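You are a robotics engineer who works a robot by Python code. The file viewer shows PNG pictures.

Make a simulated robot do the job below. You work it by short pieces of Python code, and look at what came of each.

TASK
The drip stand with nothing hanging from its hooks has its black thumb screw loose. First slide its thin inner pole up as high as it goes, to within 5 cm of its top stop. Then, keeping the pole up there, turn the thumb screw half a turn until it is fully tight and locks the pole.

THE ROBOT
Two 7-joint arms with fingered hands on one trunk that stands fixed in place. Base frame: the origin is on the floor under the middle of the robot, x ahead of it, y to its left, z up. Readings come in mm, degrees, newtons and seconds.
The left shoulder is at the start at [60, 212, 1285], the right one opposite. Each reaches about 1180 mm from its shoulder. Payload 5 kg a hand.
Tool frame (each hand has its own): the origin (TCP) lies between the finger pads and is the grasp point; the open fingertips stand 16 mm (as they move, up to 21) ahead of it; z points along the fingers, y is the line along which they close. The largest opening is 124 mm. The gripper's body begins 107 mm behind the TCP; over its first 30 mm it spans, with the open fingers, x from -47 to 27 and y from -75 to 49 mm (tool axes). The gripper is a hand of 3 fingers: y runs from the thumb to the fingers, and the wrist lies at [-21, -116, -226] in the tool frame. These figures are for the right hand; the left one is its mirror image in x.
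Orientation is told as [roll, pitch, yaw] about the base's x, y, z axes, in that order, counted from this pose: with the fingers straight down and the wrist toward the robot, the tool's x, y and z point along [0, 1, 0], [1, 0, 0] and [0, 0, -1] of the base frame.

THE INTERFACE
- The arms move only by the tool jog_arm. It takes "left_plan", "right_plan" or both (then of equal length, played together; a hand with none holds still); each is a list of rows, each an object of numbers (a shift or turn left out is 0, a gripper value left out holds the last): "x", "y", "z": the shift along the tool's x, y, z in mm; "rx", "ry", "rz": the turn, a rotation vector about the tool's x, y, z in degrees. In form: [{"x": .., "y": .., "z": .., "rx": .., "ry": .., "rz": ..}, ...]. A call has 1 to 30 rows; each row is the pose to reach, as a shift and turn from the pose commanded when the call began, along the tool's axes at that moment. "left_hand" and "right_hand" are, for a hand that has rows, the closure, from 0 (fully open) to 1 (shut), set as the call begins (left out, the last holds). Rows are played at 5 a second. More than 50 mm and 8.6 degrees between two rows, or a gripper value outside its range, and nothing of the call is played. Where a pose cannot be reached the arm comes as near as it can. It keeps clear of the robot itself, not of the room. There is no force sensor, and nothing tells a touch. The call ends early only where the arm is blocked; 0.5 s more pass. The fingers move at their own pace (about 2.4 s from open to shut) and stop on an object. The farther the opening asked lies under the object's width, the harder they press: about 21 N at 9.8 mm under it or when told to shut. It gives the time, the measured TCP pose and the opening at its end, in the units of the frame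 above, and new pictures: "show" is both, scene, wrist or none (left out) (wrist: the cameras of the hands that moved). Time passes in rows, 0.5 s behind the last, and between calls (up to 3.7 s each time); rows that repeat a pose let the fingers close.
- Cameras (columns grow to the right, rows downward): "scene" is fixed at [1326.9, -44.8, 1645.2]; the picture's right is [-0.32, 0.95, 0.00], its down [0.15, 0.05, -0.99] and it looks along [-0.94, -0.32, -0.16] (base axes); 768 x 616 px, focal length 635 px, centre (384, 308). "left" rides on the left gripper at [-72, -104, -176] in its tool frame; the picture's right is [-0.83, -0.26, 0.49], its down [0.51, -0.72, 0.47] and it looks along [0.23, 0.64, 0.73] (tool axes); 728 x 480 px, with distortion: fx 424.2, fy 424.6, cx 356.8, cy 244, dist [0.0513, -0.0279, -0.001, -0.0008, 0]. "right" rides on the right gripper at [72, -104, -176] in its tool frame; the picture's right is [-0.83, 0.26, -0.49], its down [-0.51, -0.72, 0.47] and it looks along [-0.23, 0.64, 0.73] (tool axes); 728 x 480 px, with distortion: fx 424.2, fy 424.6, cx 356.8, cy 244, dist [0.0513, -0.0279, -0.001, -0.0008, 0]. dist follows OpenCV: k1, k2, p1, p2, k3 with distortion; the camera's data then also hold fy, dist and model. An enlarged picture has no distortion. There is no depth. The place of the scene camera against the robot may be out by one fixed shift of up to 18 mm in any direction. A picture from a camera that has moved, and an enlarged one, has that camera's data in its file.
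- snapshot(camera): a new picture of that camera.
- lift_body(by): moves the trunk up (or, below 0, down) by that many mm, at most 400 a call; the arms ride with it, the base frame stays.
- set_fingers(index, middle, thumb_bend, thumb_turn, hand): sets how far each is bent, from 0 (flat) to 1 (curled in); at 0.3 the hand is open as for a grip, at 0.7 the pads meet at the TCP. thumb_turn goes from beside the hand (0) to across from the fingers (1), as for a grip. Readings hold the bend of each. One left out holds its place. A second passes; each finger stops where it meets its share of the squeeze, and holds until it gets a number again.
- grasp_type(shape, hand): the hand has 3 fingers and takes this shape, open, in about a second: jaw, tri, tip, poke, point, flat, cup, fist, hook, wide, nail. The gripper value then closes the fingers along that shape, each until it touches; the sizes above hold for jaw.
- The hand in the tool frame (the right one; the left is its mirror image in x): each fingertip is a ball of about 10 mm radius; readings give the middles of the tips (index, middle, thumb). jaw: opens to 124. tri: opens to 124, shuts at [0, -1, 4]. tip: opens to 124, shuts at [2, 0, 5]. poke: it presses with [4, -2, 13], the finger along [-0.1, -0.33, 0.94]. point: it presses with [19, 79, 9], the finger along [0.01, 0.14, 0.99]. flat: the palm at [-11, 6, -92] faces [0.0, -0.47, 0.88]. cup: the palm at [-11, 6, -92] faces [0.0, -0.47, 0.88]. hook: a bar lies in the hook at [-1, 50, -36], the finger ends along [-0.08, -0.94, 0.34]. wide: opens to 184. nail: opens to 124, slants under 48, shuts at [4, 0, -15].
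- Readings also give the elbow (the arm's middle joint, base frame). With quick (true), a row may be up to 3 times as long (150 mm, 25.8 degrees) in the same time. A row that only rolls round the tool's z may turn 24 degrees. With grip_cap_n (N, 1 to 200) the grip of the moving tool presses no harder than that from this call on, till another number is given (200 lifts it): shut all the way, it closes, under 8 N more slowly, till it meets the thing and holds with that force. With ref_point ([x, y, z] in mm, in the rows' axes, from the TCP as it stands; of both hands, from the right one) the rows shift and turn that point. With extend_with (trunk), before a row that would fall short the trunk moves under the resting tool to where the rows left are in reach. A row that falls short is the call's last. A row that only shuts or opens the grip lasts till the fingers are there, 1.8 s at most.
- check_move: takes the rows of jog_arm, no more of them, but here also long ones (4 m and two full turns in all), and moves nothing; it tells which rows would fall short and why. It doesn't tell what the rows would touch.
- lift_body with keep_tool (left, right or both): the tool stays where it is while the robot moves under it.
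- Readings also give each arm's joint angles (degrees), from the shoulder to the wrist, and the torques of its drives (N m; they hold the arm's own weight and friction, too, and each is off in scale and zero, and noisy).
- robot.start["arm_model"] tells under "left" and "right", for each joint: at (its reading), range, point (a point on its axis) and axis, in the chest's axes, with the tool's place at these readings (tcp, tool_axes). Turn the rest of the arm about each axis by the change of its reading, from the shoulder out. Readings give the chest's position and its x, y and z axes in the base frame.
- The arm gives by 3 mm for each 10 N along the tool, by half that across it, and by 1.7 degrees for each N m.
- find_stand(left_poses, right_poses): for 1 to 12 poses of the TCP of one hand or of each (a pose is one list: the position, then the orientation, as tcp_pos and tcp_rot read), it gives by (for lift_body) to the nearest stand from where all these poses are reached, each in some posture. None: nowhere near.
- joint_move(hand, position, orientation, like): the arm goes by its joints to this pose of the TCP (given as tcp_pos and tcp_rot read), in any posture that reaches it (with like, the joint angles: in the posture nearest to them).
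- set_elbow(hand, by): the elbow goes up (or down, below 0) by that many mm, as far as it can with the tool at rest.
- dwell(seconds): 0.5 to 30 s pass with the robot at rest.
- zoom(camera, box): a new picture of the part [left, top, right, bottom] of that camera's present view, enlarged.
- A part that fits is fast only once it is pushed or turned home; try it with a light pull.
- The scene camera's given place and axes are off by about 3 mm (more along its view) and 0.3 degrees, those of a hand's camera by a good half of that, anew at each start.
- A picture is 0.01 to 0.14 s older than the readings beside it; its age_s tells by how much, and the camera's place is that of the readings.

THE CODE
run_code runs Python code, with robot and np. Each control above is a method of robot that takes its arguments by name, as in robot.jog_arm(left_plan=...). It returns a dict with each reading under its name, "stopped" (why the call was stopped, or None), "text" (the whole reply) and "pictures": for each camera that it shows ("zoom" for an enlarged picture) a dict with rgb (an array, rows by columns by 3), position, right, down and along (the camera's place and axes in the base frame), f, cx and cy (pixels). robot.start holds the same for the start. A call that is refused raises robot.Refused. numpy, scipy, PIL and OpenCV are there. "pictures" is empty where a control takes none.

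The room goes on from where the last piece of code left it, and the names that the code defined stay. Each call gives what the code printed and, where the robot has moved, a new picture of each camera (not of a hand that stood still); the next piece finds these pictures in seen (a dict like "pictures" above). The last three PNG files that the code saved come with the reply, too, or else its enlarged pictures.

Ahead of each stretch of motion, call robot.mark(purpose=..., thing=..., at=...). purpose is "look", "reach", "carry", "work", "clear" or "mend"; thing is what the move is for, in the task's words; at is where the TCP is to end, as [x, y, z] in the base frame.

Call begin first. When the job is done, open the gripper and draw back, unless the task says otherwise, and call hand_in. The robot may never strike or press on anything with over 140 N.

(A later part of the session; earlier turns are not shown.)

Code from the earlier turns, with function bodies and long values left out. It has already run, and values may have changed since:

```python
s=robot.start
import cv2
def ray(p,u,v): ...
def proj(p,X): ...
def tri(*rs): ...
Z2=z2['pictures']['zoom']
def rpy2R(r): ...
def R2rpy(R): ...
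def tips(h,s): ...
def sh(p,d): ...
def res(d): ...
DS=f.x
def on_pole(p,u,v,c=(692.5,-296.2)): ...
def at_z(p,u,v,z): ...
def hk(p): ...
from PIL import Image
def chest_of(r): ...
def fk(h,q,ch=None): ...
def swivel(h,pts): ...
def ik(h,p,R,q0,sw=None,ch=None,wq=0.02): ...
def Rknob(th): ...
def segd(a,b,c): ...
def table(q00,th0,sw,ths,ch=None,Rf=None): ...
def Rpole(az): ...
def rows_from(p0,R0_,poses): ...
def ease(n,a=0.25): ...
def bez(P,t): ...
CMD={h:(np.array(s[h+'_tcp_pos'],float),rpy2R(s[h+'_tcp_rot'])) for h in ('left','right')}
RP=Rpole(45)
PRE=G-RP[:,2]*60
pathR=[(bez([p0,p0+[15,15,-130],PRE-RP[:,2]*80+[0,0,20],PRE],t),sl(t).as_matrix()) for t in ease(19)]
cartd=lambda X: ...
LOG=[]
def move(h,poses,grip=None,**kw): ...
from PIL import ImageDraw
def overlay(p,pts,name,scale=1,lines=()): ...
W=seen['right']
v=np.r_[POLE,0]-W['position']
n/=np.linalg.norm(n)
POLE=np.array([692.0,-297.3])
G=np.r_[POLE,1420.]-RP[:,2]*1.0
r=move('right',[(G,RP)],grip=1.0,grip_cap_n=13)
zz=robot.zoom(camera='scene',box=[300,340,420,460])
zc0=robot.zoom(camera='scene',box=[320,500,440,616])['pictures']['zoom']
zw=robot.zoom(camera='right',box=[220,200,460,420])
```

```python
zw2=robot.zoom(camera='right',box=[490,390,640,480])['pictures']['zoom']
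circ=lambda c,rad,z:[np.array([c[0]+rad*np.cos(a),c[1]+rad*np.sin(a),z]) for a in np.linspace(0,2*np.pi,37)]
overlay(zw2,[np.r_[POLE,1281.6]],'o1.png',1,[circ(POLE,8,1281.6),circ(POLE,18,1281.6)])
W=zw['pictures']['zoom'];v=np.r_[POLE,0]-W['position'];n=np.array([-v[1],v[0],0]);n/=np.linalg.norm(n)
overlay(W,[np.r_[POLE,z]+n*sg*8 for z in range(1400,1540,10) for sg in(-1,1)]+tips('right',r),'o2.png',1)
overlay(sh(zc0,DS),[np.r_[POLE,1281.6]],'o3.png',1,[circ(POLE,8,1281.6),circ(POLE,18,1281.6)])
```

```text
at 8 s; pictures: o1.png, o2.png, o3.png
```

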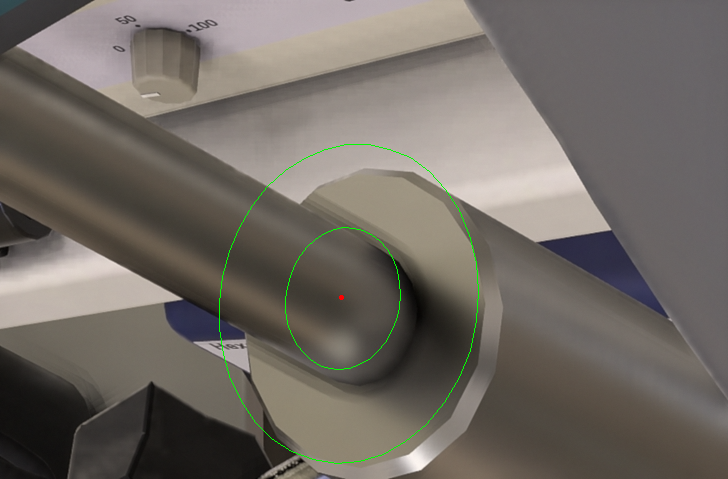

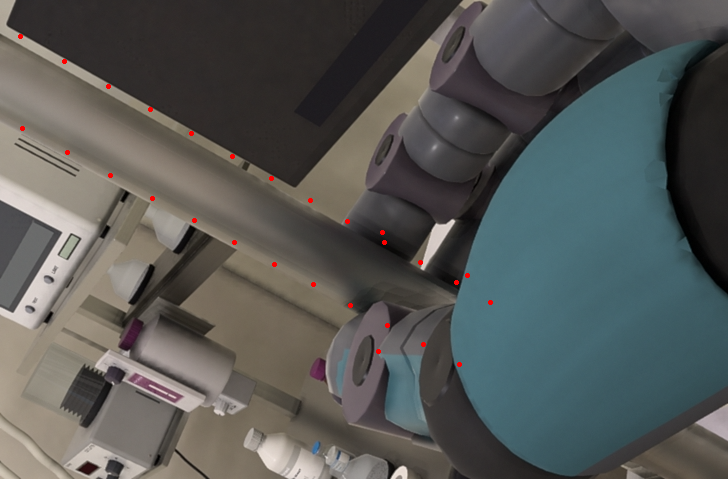

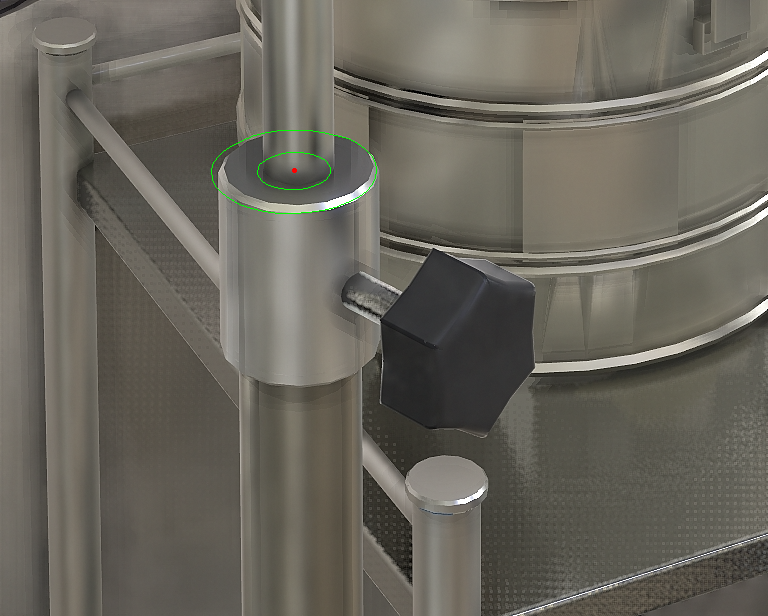

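```python
def gray(p): return cv2.cvtColor(p['rgb'],cv2.COLOR_RGB2GRAY).astype(np.float32)
KT=gray(zc0)[240:440,375:545]
def knob_shift():
    z=robot.zoom(camera='scene',box=[320,500,440,616])['pictures']['zoom']
    m=cv2.matchTemplate(gray(z),KT,cv2.TM_CCOEFF_NORMED);_,sc,_,loc=cv2.minMaxLoc(m)
    return round((loc[0]-375)*0.22,1),round(-(loc[1]-240)*0.25,1),round(sc,2)
def rep(r,h='right'):
    print('z cmd',round(CMD[h][0][2],1),'err',(np.array(r[h+'_tcp_pos'])-CMD[h][0]).round(1),'rot',r[h+'_tcp_rot'],'open',r[h+'_opening'],'tq',r[h+'_joint torques'],'knob',knob_shift())
WR=[(1420,robot.zoom(camera='right',box=[0,110,380,370])['pictures']['zoom'])]
robot.mark(purpose='work',thing='slide the thin inner pole up to its top stop',at=(G+[0,0,55]).round().tolist())
r=move('right',[(G+[0,0,d],RP) for d in (6,20,38,50,55)])
rep(r);print(r['right_fingertips'])
WR.append((1475,robot.zoom(camera='right',box=[0,110,380,370])['pictures']['zoom']))
zt=robot.zoom(camera='scene',box=[270,0,480,130])['pictures']['zoom']
print(proj(sh(zt,DS),[693.3,-298.3,1775.07+55]))
```

```text
z cmd 1475.0 err [-0.3  2.9  1.9] rot [90.1, 0.0, -44.8] open 6.7 tq [26.05, 19.05, 15.83, 0.85, -1.89, 1.5, 0.35] knob (-8.6, 8.2, 0.68)
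[[7.9, 8.0, 3.1], [-15.8, 9.0, 3.4], [0.2, -7.4, 0.7]]
[324.91779918 110.32573505]
at 10 s; pictures: scene, right, 033_zoom.png, 034_zoom.png, 035_zoom.png
```

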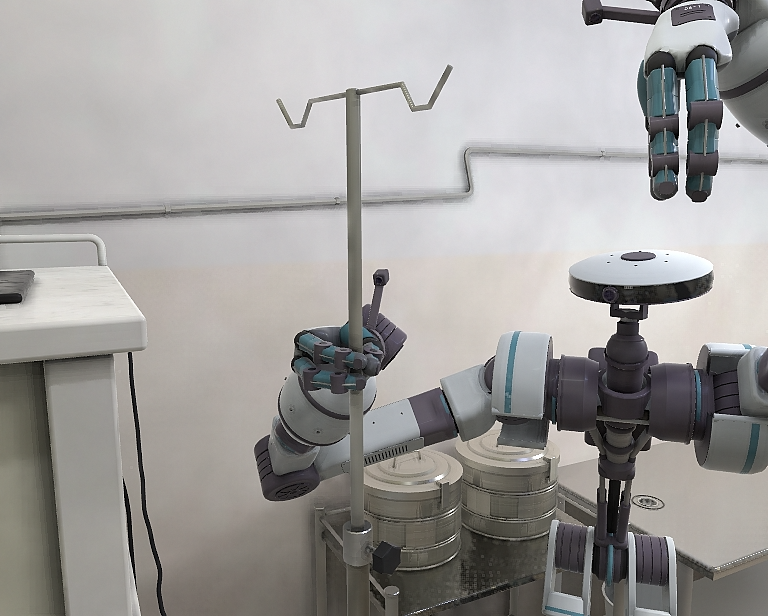

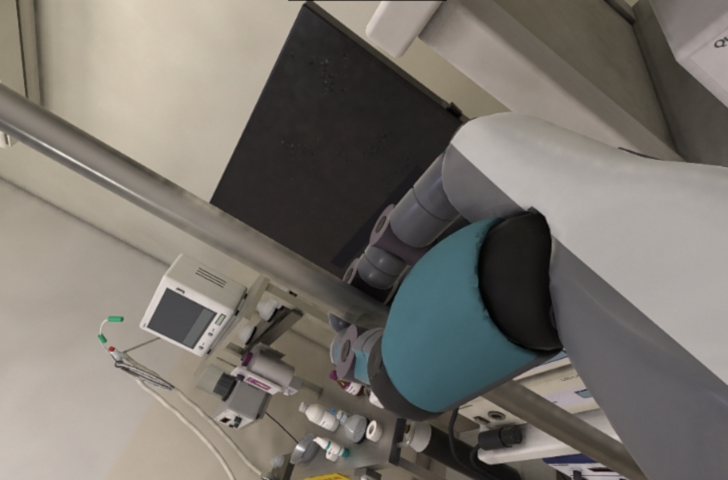

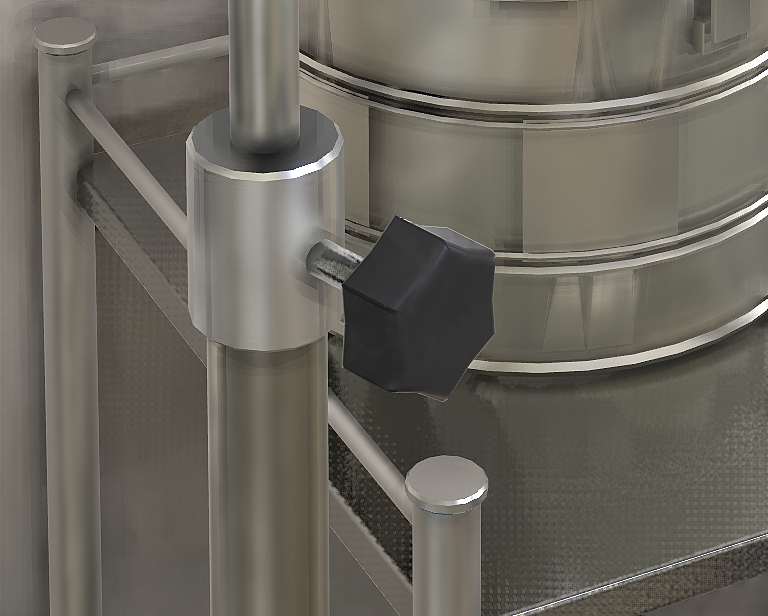

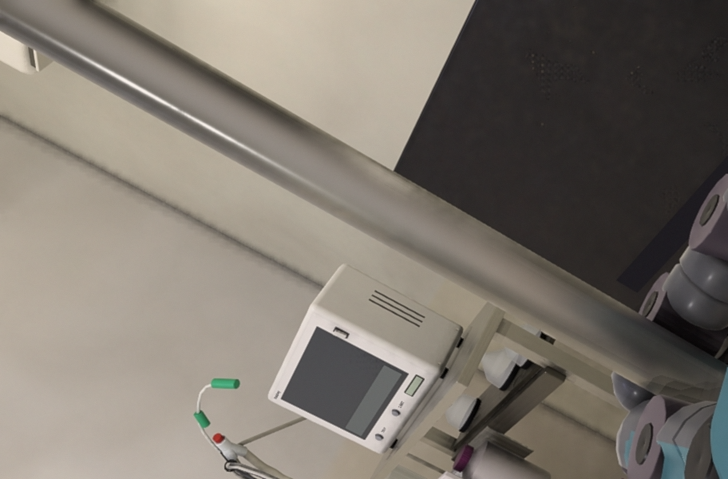

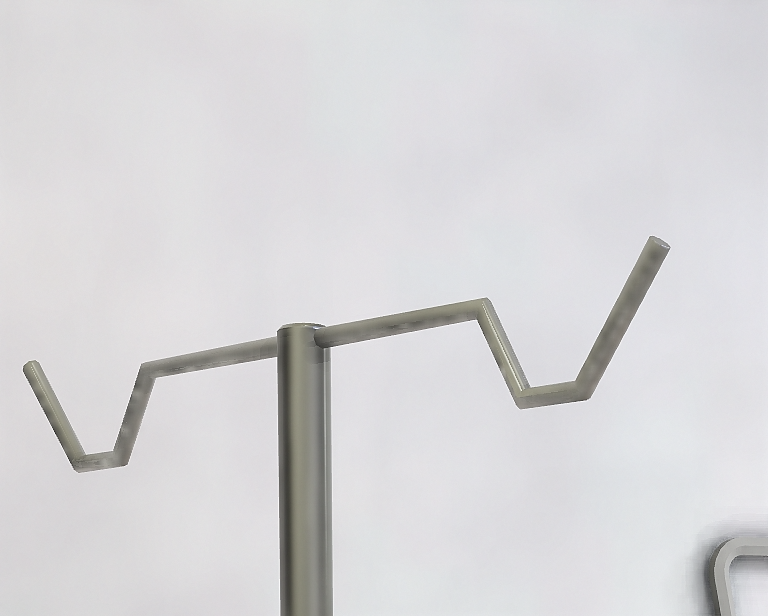

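```python
print(r['text'])
sn=robot.snapshot(camera='right');print(sn['text'])
W=sn['pictures']['right']
zc1=robot.zoom(camera='scene',box=[320,500,440,616])['pictures']['zoom']
print('collar',at_z(sh(zc1,DS),265,139,1281.6),at_z(sh(zc0,DS),298,172,1281.6))
print('first collar tri',tri(ray(sh(zc0,DS),298,172),ray(zw2,366,318)),tri(ray(sh(zc0,DS),298,172),ray(zw2,366,318),ray(Z2,396,297)))
zs=robot.zoom(camera='scene',box=[290,300,410,420])['pictures']['zoom']
zw=robot.zoom(camera='right',box=[270,230,440,400])['pictures']['zoom']
overlay(sh(zs,DS),tips('right',r),'o1.png');overlay(zw,tips('right',r),'o2.png')
```

```text
clock: 9.5
left_tcp_pos: [694.3, 2.7, 1669.2]
left_tcp_rot: [0.1, 0.1, 0.0]
left_opening: 123.7
left_shape: jaw
left_bend: [0.3, 0.3, 0.3, 0.97]
left_fingertips: [[-8.7, 70.9, 4.5], [16.4, 70.7, 5.1], [-0.1, -72.5, 1.5]]
left_joint angles: [153.9, 15.7, -73.4, 63.0, -94.5, 107.6, -132.8]
left_joint torques: [50.51, -0.47, 14.13, -4.93, -0.77, -1.63, -0.17]
left_elbow: [409.9, 310.4, 1603.3]
right_tcp_pos: [691.0, -295.1, 1476.9]
right_tcp_rot: [90.1, 0.0, -44.8]
right_opening: 6.7
right_shape: jaw
right_bend: [0.71, 0.71, 0.68, 1.0]
right_fingertips: [[7.9, 8.0, 3.1], [-15.8, 9.0, 3.4], [0.2, -7.4, 0.7]]
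right_joint angles: [68.9, 60.5, -9.2, 129.9, 40.1, -62.6, 129.1]
right_joint torques: [26.05, 19.05, 15.83, 0.85, -1.89, 1.5, 0.35]
right_elbow: [254.6, -624.8, 1144.6]
right joints allow a turn about the tool's z of: [80.0, -360.0]
trunk travel left (down, up): [-475.0, 88.0]
chest position: [41.6, 0.7, 1292.9]
chest axes: [[0.9219, -0.0002, -0.3875], [0.0, 1.0, -0.0005], [0.3875, 0.0004, 0.9219]]
taken
collar [ 681.23364421 -308.14833117 1281.6       ] [ 692.44631464 -296.15302884 1281.6       ]
first collar tri (array([ 689.34691833, -297.28171761, 1279.81256933]), [0.0, 0.0]) (array([ 691.20619367, -296.63406801, 1280.38831991]), [0.4, 1.8, 1.8])
at 10 s; pictures: o1.png, o2.png
```

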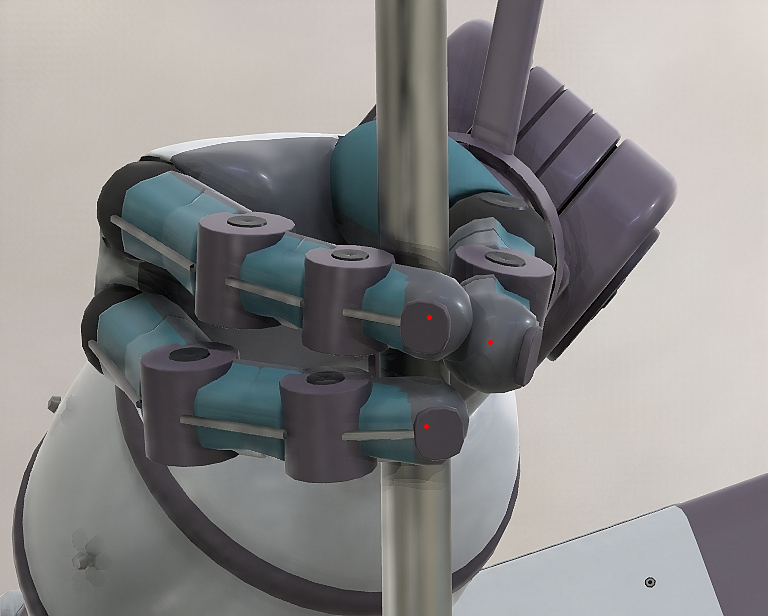

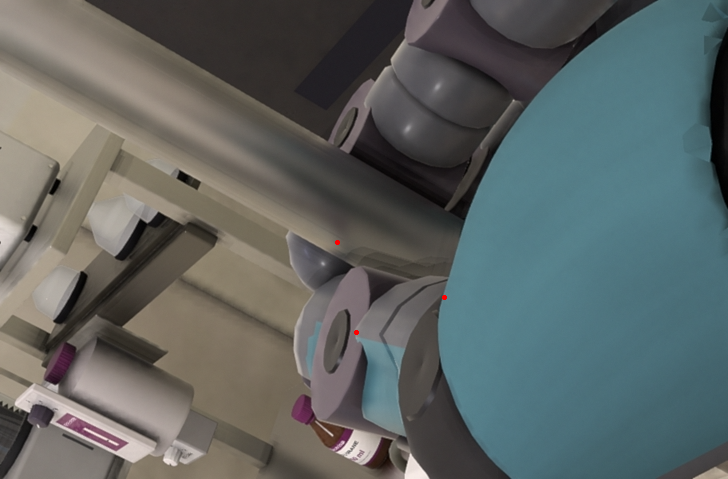

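```python
POLE0=np.array([689.3,-297.3]);POLE=np.array([678.1,-309.3])
pa=CMD['right'][0].copy();G=np.r_[POLE,1410.]-RP[:,2]*3.0
robot.mark(purpose='mend',thing='thin inner pole: grip anew at the fingertips',at=G.round().tolist())
ps=[]
for a,b in [(0,0),(0.03,0),(0.15,0.05),(0.4,0.25),(0.7,0.6),(0.92,0.9),(1,1)]:
    ps.append((np.r_[pa[:2]+(G-pa)[:2]*b,pa[2]+(G[2]-pa[2])*a],RP))
r=move('right',ps,grip=0.74)
rep(r);print(r['right_fingertips'],r['chest position'],r['left_tcp_pos'])
zs=robot.zoom(camera='scene',box=[290,350,410,470])['pictures']['zoom']
zw=robot.zoom(camera='right',box=[270,230,440,400])['pictures']['zoom']
zw2=robot.zoom(camera='right',box=[490,390,640,480])['pictures']['zoom']
def edges(W,c,zr):
    v=np.r_[c,0]-W['position'];n=np.array([-v[1],v[0],0]);n/=np.linalg.norm(n)
    return [[np.r_[c,z]+n*sg*7.8 for z in zr] for sg in(-1,1)]
overlay(sh(zs,DS),tips('right',r),'o1.png',1,edges(sh(zs,DS),POLE,(1340,1480)))
overlay(zw,tips('right',r),'o2.png',1,edges(zw,POLE,(1390,1480)))
overlay(zw2,[np.r_[POLE,1279.8]],'o3.png',1,[circ(POLE,8,1279.8),circ(POLE,17.5,1279.8)])
```

```text
z cmd 1410.0 err [1.  0.3 0.2] rot [90.1, 0.0, -44.9] open 30.0 tq [22.26, 24.62, 14.34, 3.49, -1.28, 1.47, 0.17] knob (-8.6, 8.2, 0.68)
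[[8.0, 25.0, 4.8], [-15.6, 25.3, 5.4], [-0.4, -26.4, 3.7]] [41.0, 0.2, 1292.5] [694.5, 1.2, 1670.1]
at 13 s; pictures: scene, right, o1.png, o2.png, o3.png
```

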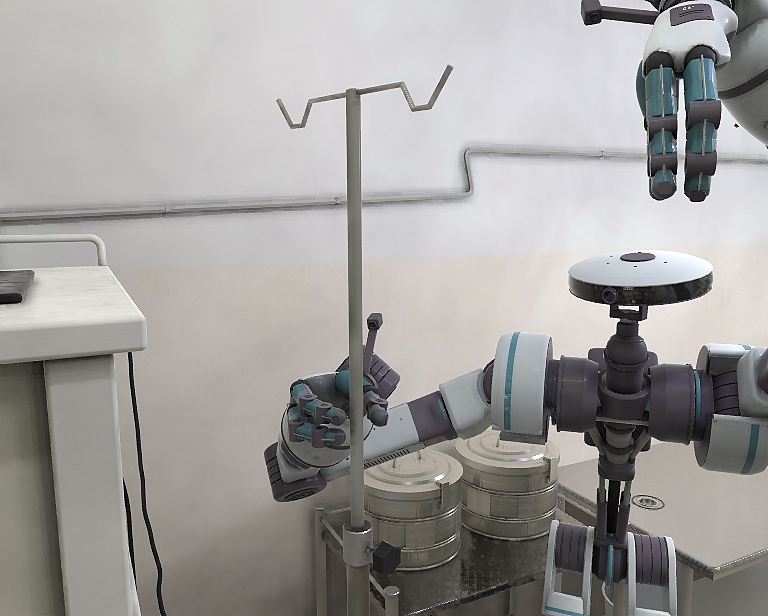

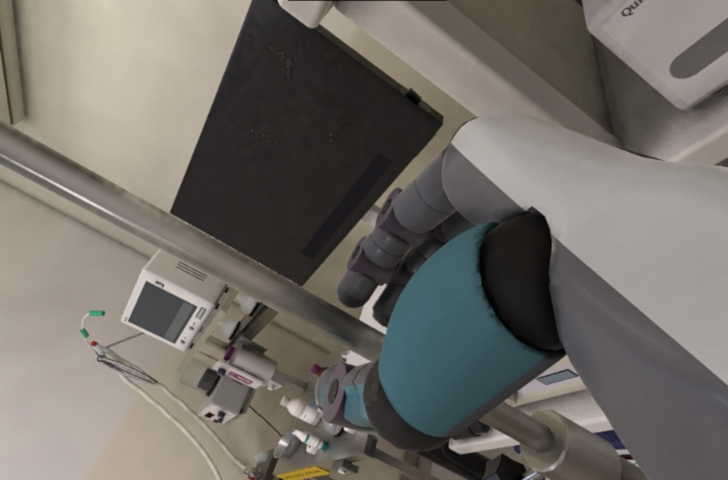

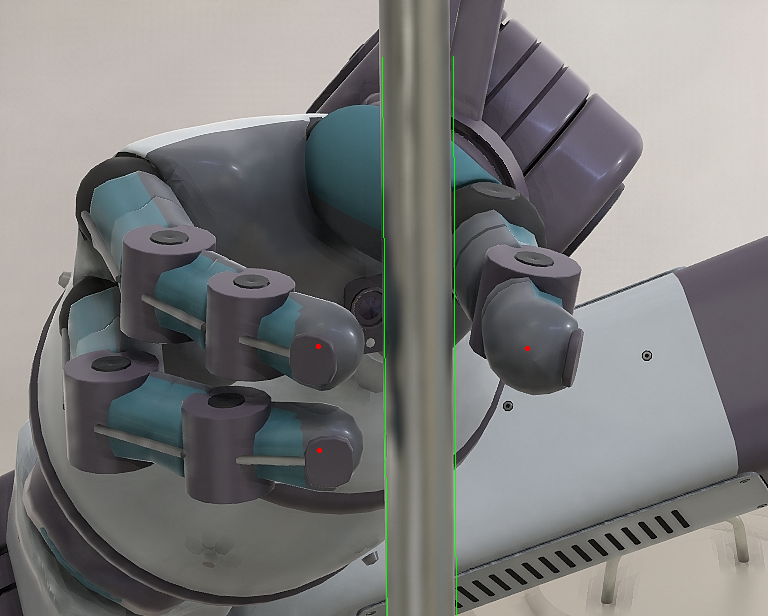

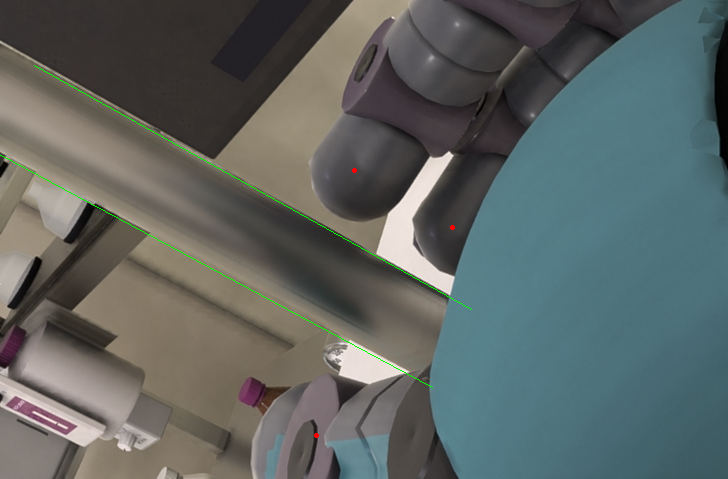

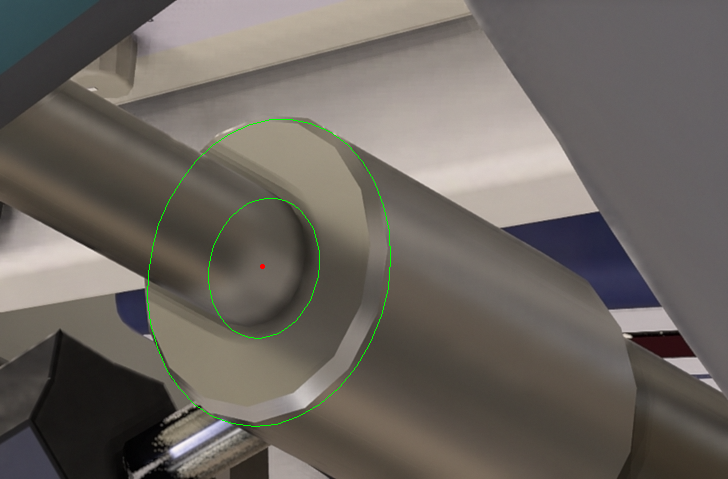

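```python
G=G-RP[:,2]*0.8
robot.mark(purpose='reach',thing='thin inner pole of the empty drip stand',at=G.round().tolist())
r=move('right',[(G,RP)]*5,grip=1.0,grip_cap_n=200)
rep(r);print(r['right_fingertips'],r['right_bend'],r['chest position'],r['left_tcp_pos'])
zs=robot.zoom(camera='scene',box=[290,350,410,470])['pictures']['zoom']
zw=robot.zoom(camera='right',box=[270,230,440,400])['pictures']['zoom']
overlay(sh(zs,DS),tips('right',r),'o1.png',1,edges(sh(zs,DS),POLE,(1340,1480)))
overlay(zw,tips('right',r),'o2.png',1,edges(zw,POLE,(1390,1480)))
```

```text
z cmd 1410.0 err [ 0.7  0.1 -1.2] rot [90.1, 0.1, -44.9] open 10.7 tq [22.83, 24.69, 14.63, 4.74, -1.03, 2.0, 0.17] knob (-8.4, 8.2, 0.68)
[[8.7, 15.2, 4.2], [-14.4, 15.9, 4.8], [-0.3, -12.8, 3.1]] [0.67, 0.66, 0.67, 1.0] [41.4, -0.2, 1292.5] [695.0, 0.9, 1670.0]
at 15 s; pictures: scene, right, o1.png, o2.png
```

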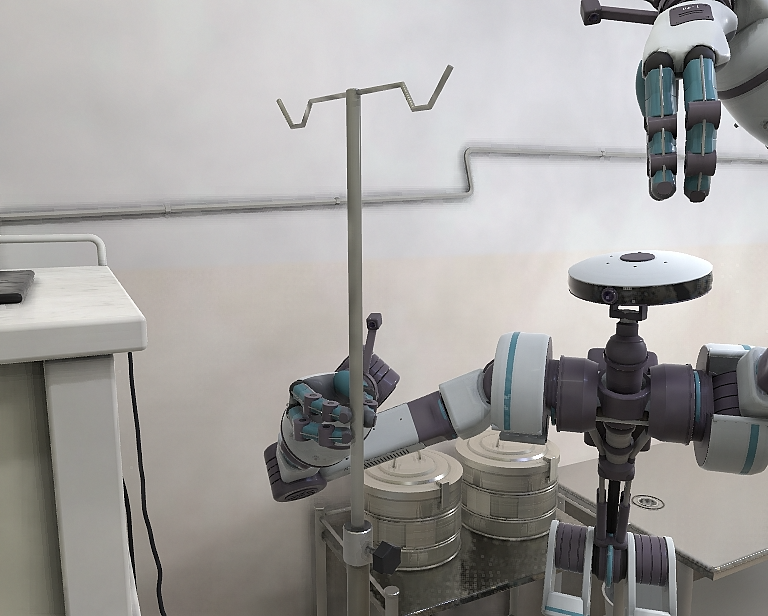

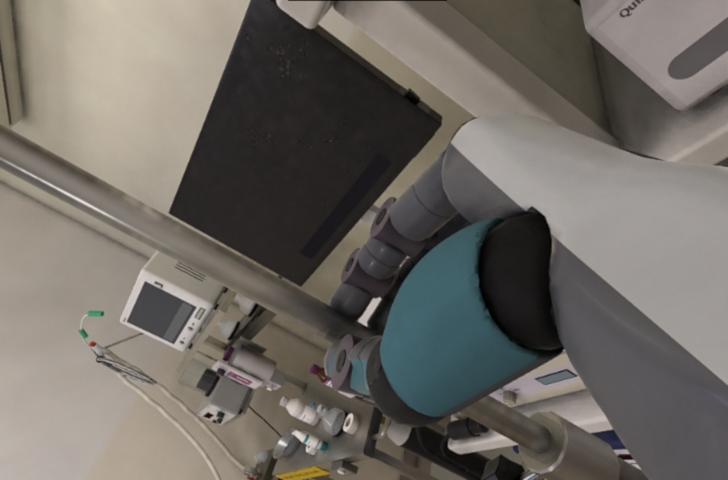

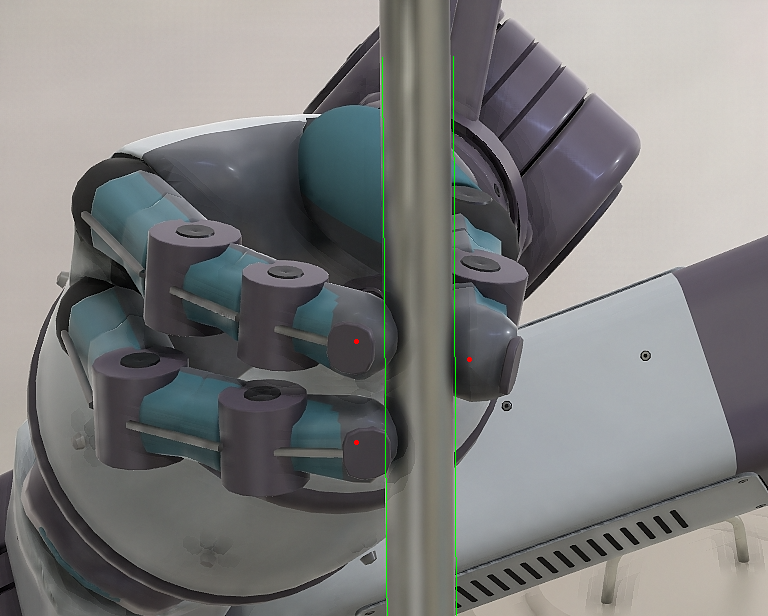

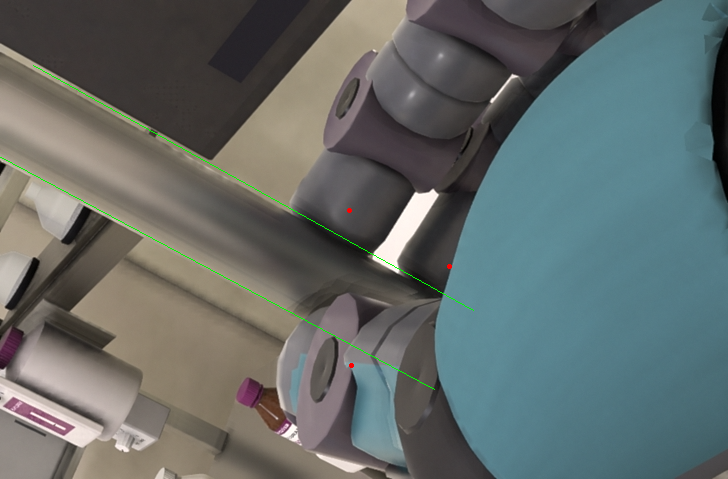

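```python
HT0=robot.zoom(camera='scene',box=[270,0,480,130])['pictures']['zoom']
HT=gray(HT0)[290:380,230:400]
def hook_rise():
    z=robot.zoom(camera='scene',box=[270,0,480,130])['pictures']['zoom']
    m=cv2.matchTemplate(gray(z),HT,cv2.TM_CCOEFF_NORMED);_,sc,_,loc=cv2.minMaxLoc(m)
    u,v=303+loc[0]-230,324+loc[1]-290
    return round(on_pole(sh(z,DS),u,v,POLE)[2]-on_pole(sh(z,DS),303,324,POLE)[2],1),loc[0]-230,round(sc,2)
robot.mark(purpose='work',thing='slide the thin inner pole up to its top stop',at=(G+[0,0,20]).round().tolist())
r=move('right',[(G+[0,0,d],RP) for d in (3,9,16,20)])
rep(r);print(r['right_fingertips'],r['chest position'],r['left_tcp_pos']);print(hook_rise())
zs=robot.zoom(camera='scene',box=[290,330,410,450])['pictures']['zoom']
```

```text
z cmd 1430.0 err [ 1.  -1.3  0.7] rot [90.0, 0.3, -44.9] open 10.9 tq [27.47, 24.37, 20.46, 4.27, -2.17, 3.96, 0.55] knob (-8.1, 8.2, 0.68)
[[8.7, 15.2, 4.2], [-14.7, 15.2, 4.6], [-1.9, -14.7, 2.9]] [44.0, -0.6, 1292.7] [695.8, -0.4, 1669.9]
(np.float64(18.6), 0, 0.96)
at 16 s; pictures: scene, right, 054_zoom.png, 055_zoom.png, 056_zoom.png
```

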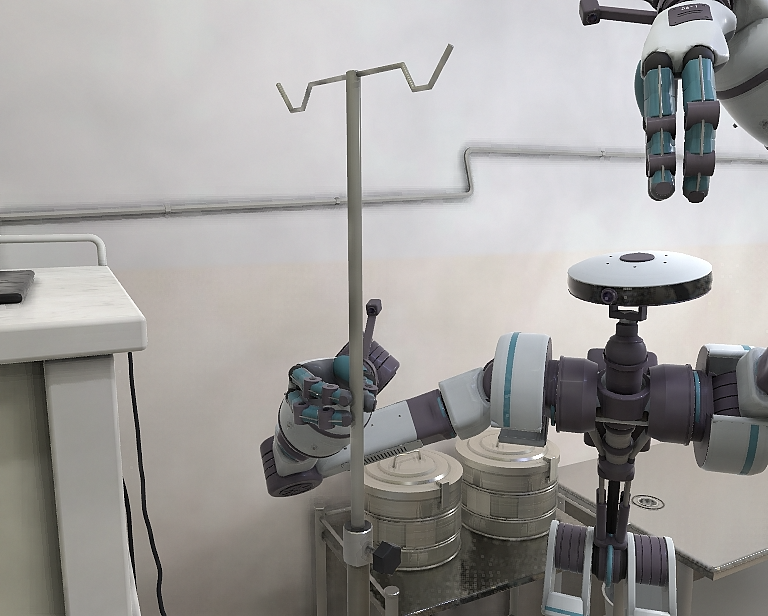

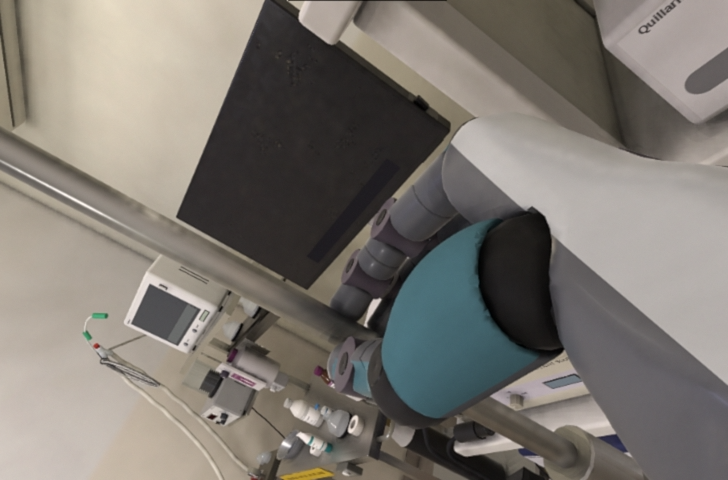

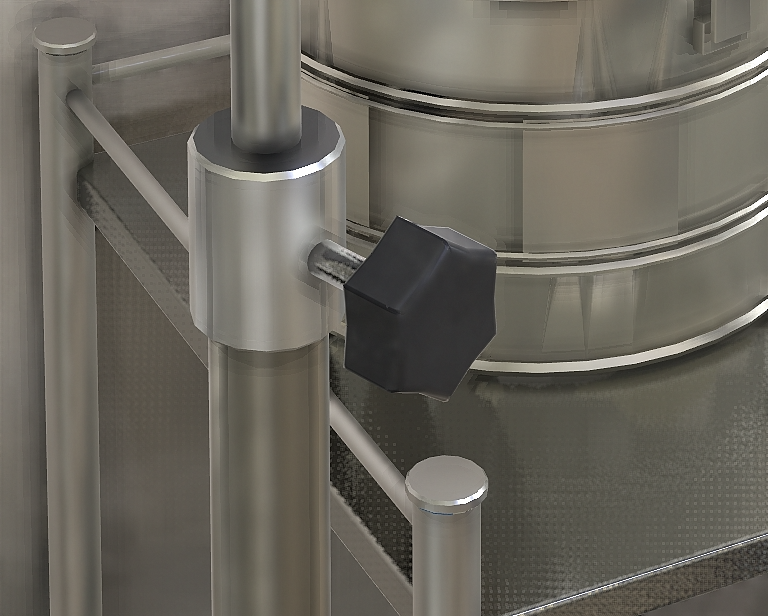

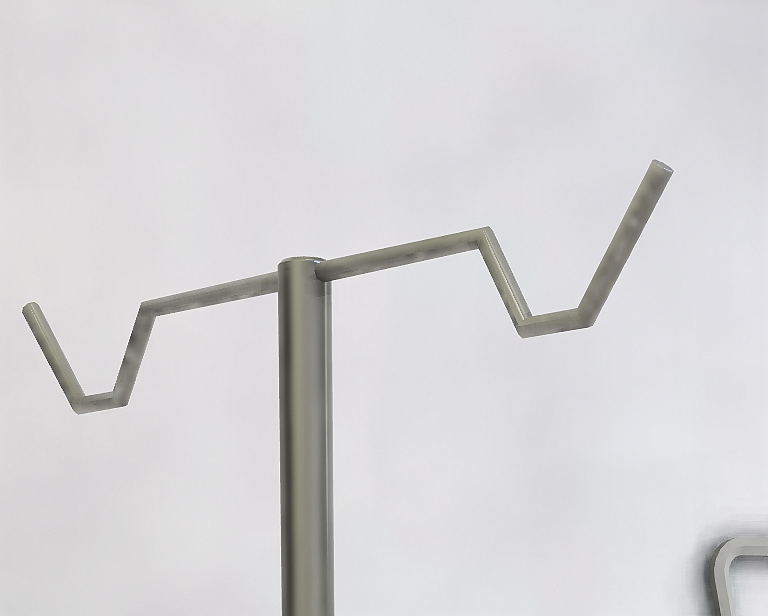

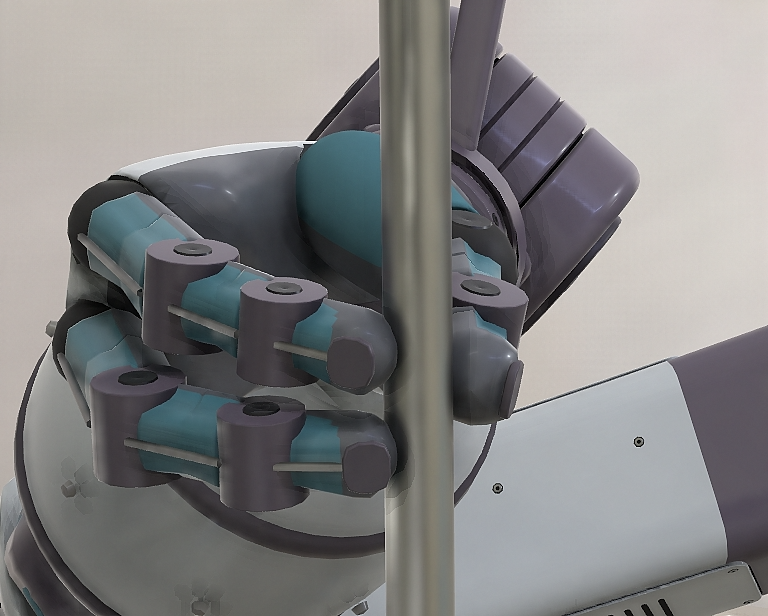

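```python
def gcols(h,rd):
    ch=chest_of(rd);p,R,pts,axs=fk(h,rd[h+'_joint angles'],ch)
    def col(X,n): return np.array([axs[i]@np.cross((X-pts[i])/1000,[0,0,1.]) if i<n else 0 for i in range(7)])
    B=np.c_[col(pts[3],3),col((pts[3]+pts[5])/2,5),col(pts[5],5),col(p+R@[-10 if h=='right' else 10,-40,-130],7)]
    return B,col(p,7)
unl=[s,LOG[0],LOG[1],LOG[2],LOG[4]]
A=np.vstack([gcols('right',x)[0] for x in unl]);b=np.concatenate([x['right_joint torques'] for x in unl])
wt=np.tile(1/np.array([1.5,1.5,1,1,0.2,0.2,0.1]),len(unl))
MW=np.linalg.lstsq(A*wt[:,None],b*wt,rcond=None)[0];print(MW);print((b-A@MW).reshape(-1,7).round(2))
OFF=np.mean([np.array(x['right_joint torques'])-gcols('right',x)[0]@MW for x in unl[1:]],0)
def load(rd):
    B,J=gcols('right',rd);e=np.array(rd['right_joint torques'])-B@MW-OFF;w=1/np.array([1.5,1.5,1,1,0.25,0.25,0.12])
    return round(float((J*w)@(e*w)/((J*w)@(J*w))),1),[round(float(e[i]/J[i]),1) if abs(J[i])>0.04 else None for i in range(7)]
for x in LOG: print(load(x))
print(gcols('right',r)[1].round(3))
```

```text
[52.11543149 -2.64907538 19.55958162 17.39673181]
[[ 0.28  0.68  0.75  2.13 -0.07  0.05  0.27]
 [-0.73  0.85  1.19  2.29 -0.15 -0.05  0.25]
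 [-1.11 -0.17  0.31  2.64 -0.01 -0.11  0.25]
 [-1.74 -0.66  0.24  3.09  0.27  0.12  0.16]
 [-0.09  0.23  0.42  2.54 -0.06 -0.13  0.22]]
(0.6, [0.3, 6.7, 1.2, -7.9, 1.5, -0.0, 0.7])
(-0.2, [-0.3, -3.3, -0.4, -0.0, 0.2, -0.4, 0.7])
(-0.4, [-1.3, -10.3, -0.6, 5.2, -2.3, 0.9, -1.4])
(1.9, [1.4, 9.9, 3.8, -34.2, 5.5, -0.5, 4.2])
(0.0, [1.3, 1.9, -0.2, -1.3, 0.7, -0.5, 0.0])
(1.2, [2.3, 2.5, 0.4, 14.6, -1.6, 2.4, 0.0])
(11.0, [9.1, 10.6, 11.5, 26.2, 8.2, 12.7, 8.8])
[ 0.616  0.084  0.529  0.053 -0.115  0.189  0.043]
at 16 s; pictures: none, as the robot has not moved
```

```python
robot.mark(purpose='work',thing='slide the thin inner pole up to its top stop',at=(G+[0,0,300]).round().tolist())
r=move('right',[(G+[0,0,d],RP) for d in (26,40,56,67,72)])
H=72
print(H,load(r),r['right_opening'],knob_shift(),hook_rise(),r['right_fingertips'])
ok=load(r)[0]<17 and r['right_opening']>9.7
while ok and H<230:
    r=move('right',[(G+[0,0,H+d],RP) for d in (11,22)]);H+=22
    L=load(r);k=knob_shift()
    print(H,r['clock'],L,r['right_opening'],k,(np.array(r['right_tcp_pos'])-CMD['right'][0]).round(1),r['right_fingertips'][2])
    ok=6<L[0]<17 and r['right_opening']>9.7 and abs(k[1]-8.2)<1.6 and not r['stopped']
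```

```text
72 (11.4, [11.0, 1.2, 11.4, None, 8.2, 12.8, 10.7]) 9.7 (-8.1, 8.2, 0.69) (np.float64(70.6), -1, 0.81) [[7.6, 14.8, 4.9], [-14.7, 15.2, 4.6], [-1.9, -14.7, 2.9]]
at 17 s; pictures: scene, right, 059_zoom.png, 060_zoom.png
```

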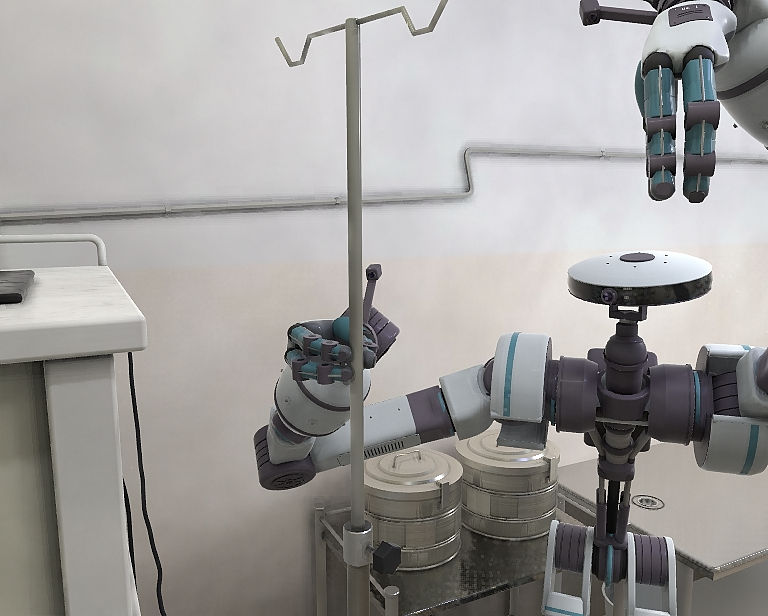

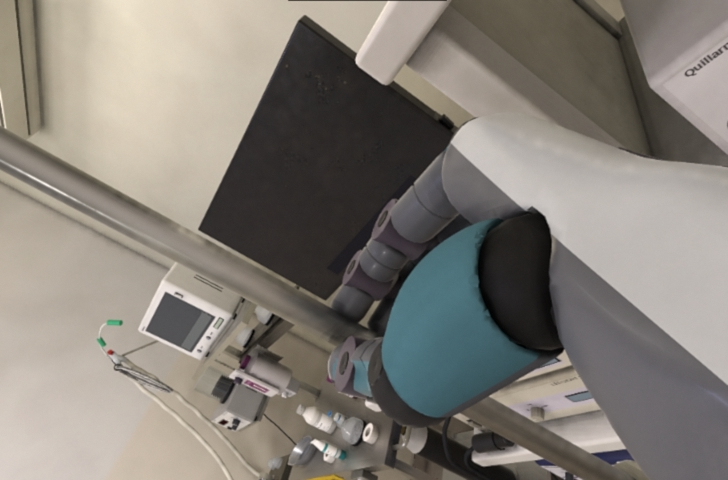

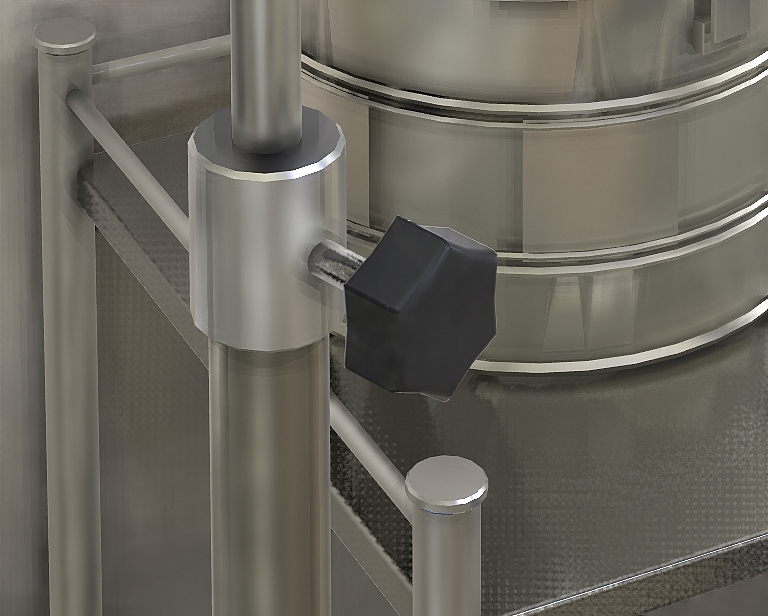

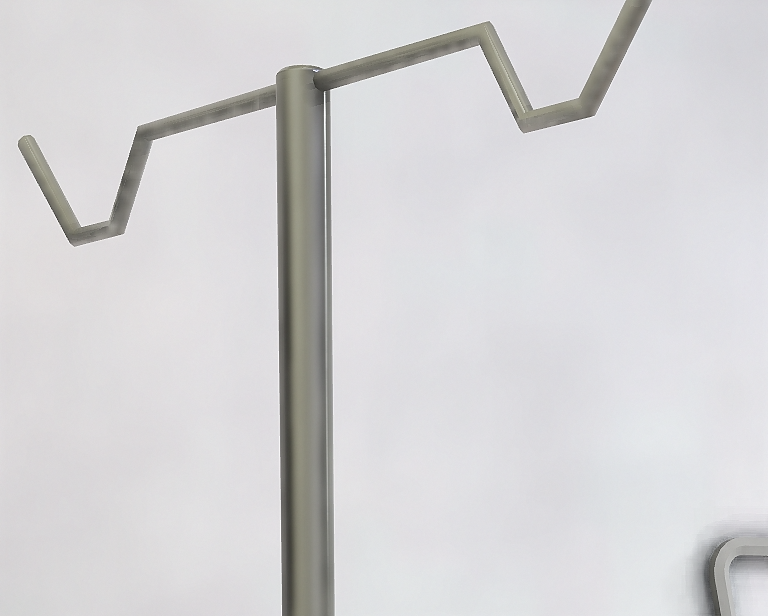

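```python
ok=True
while ok and H<400:
    r=move('right',[(G+[0,0,H+d],RP) for d in (11,22)]);H+=22
    L=load(r);k=knob_shift()
    print(H,r['clock'],L,r['right_opening'],k,(np.array(r['right_tcp_pos'])-CMD['right'][0]).round(1),r['right_fingertips'][2])
    ok=7<L[0]<16 and r['right_opening']>8.5 and abs(k[1]-8.2)<1.6 and not r['stopped']
```

```text
94 18.1 (8.2, [9.8, -4.8, 8.6, None, 7.4, 8.3, 7.0]) 9.7 (-8.1, 8.0, 0.69) [ 1.3 -1.   0.4] [-1.8, -14.0, 3.2]
116 19.0 (10.7, [10.2, -4.1, 9.8, None, 9.8, 11.2, 12.0]) 10.3 (-8.1, 8.2, 0.68) [ 1.1 -0.5  0. ] [-1.8, -14.0, 3.2]
138 19.9 (11.0, [11.0, -14.8, 11.5, None, 9.6, 11.2, 12.3]) 10.3 (-8.1, 8.2, 0.68) [ 0.5 -0.7 -0.8] [-1.8, -14.0, 3.2]
160 20.8 (11.0, [9.2, -2.1, 11.8, None, 10.5, 10.9, 13.2]) 10.2 (-8.1, 8.0, 0.68) [ 1.9 -0.5 -0.6] [-1.8, -14.0, 3.2]
182 21.6 (10.8, [10.3, -11.3, 11.2, None, 11.0, 10.0, 14.8]) 10.2 (-7.9, 8.0, 0.68) [0.5 0.1 0.3] [-1.8, -14.0, 3.2]
204 22.4 (13.1, [11.8, None, 14.1, None, 13.4, 12.8, 14.8]) 10.3 (-8.1, 8.0, 0.69) [ 1.4 -2.1 -1.9] [-1.8, -14.0, 3.2]
226 23.4 (-2.3, [-3.8, None, -4.1, None, -4.4, -0.8, -1.6]) 6.8 (-1.8, 5.8, 0.69) [-1.9 -2.2  4.1] [0.9, -5.9, 1.6]
at 24 s; pictures: scene, right, 071_zoom.png, 073_zoom.png, 075_zoom.png
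```

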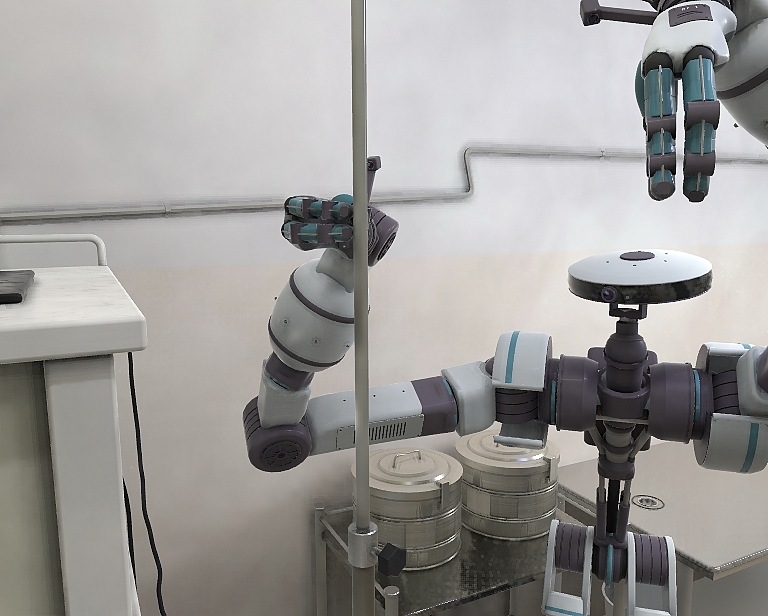

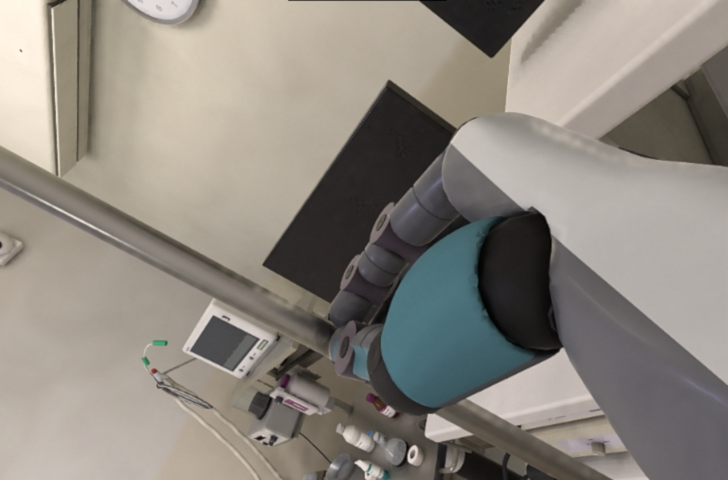

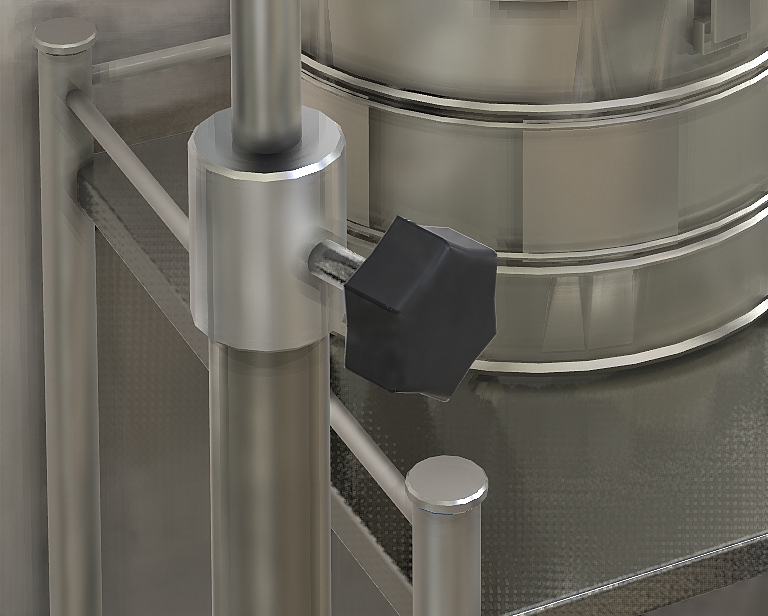

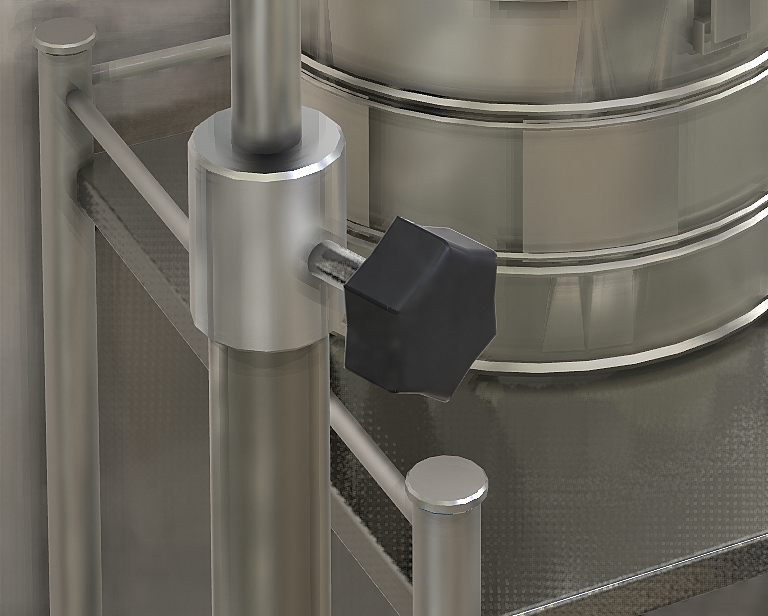

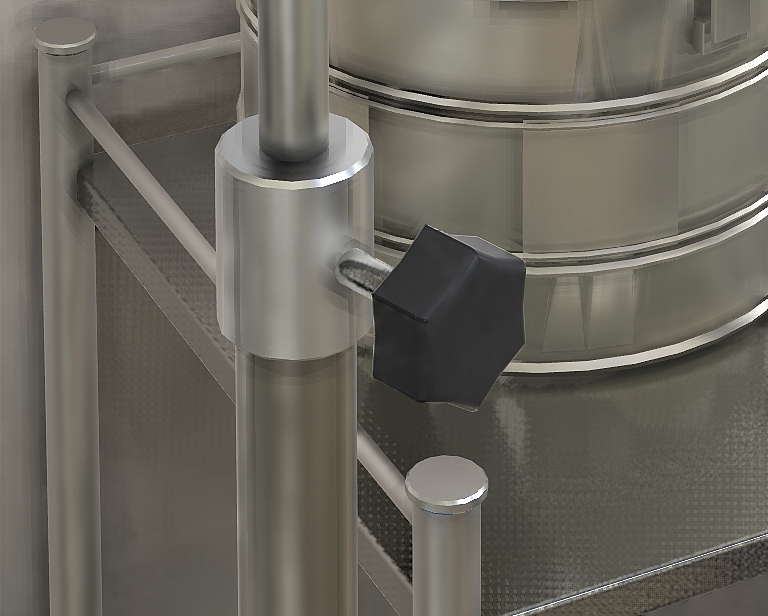

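```python
sn=robot.snapshot(camera='scene');print(sn['text'])
Image.fromarray(sn['pictures']['scene']['rgb']).save('o1.png')
print(knob_shift())
zs=robot.zoom(camera='scene',box=[290,160,410,280])['pictures']['zoom']
zw=robot.zoom(camera='right',box=[270,230,440,400])['pictures']['zoom']
overlay(sh(zs,DS),tips('right',r),'o2.png',1,edges(sh(zs,DS),POLE,(1560,1700)))
overlay(zw,tips('right',r),'o3.png',1,edges(zw,POLE,(1600,1700)))
print(r['text'])
```

```text
taken
(-2.0, 6.0, 0.7)
clock: 23.4
left_tcp_pos: [693.1, 0.2, 1669.6]
left_tcp_rot: [0.1, 0.1, 0.0]
left_opening: 123.7
left_shape: jaw
left_bend: [0.3, 0.3, 0.3, 0.97]
left_fingertips: [[-8.7, 70.9, 4.5], [16.4, 70.7, 5.1], [-0.1, -72.5, 1.5]]
left_joint angles: [153.8, 15.7, -73.5, 63.1, -94.5, 107.5, -132.7]
left_joint torques: [51.08, -1.12, 14.07, -5.77, -0.55, -1.47, -0.29]
left_elbow: [408.6, 309.2, 1602.4]
right_tcp_pos: [673.5, -314.2, 1640.1]
right_tcp_rot: [90.4, -0.1, -44.9]
right_opening: 6.8
right_shape: jaw
right_bend: [0.69, 0.68, 0.72, 1.0]
right_fingertips: [[8.5, 12.4, 4.3], [-14.6, 13.0, 4.2], [0.9, -5.9, 1.6]]
right_joint angles: [96.4, 56.7, -16.2, 119.1, 51.4, -75.2, 122.0]
right_joint torques: [25.85, 5.36, 9.15, 0.48, -0.59, 1.59, 0.1]
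right_elbow: [329.7, -606.9, 1242.8]
right joints allow a turn about the tool's z of: [70.0, -360.0]
trunk travel left (down, up): [-475.0, 88.0]
chest position: [39.6, -1.3, 1294.4]
chest axes: [[0.9224, 0.0003, -0.3862], [0.0, 1.0, 0.0007], [0.3862, -0.0006, 0.9224]]
at 24 s; pictures: o1.png, o2.png, o3.png
```

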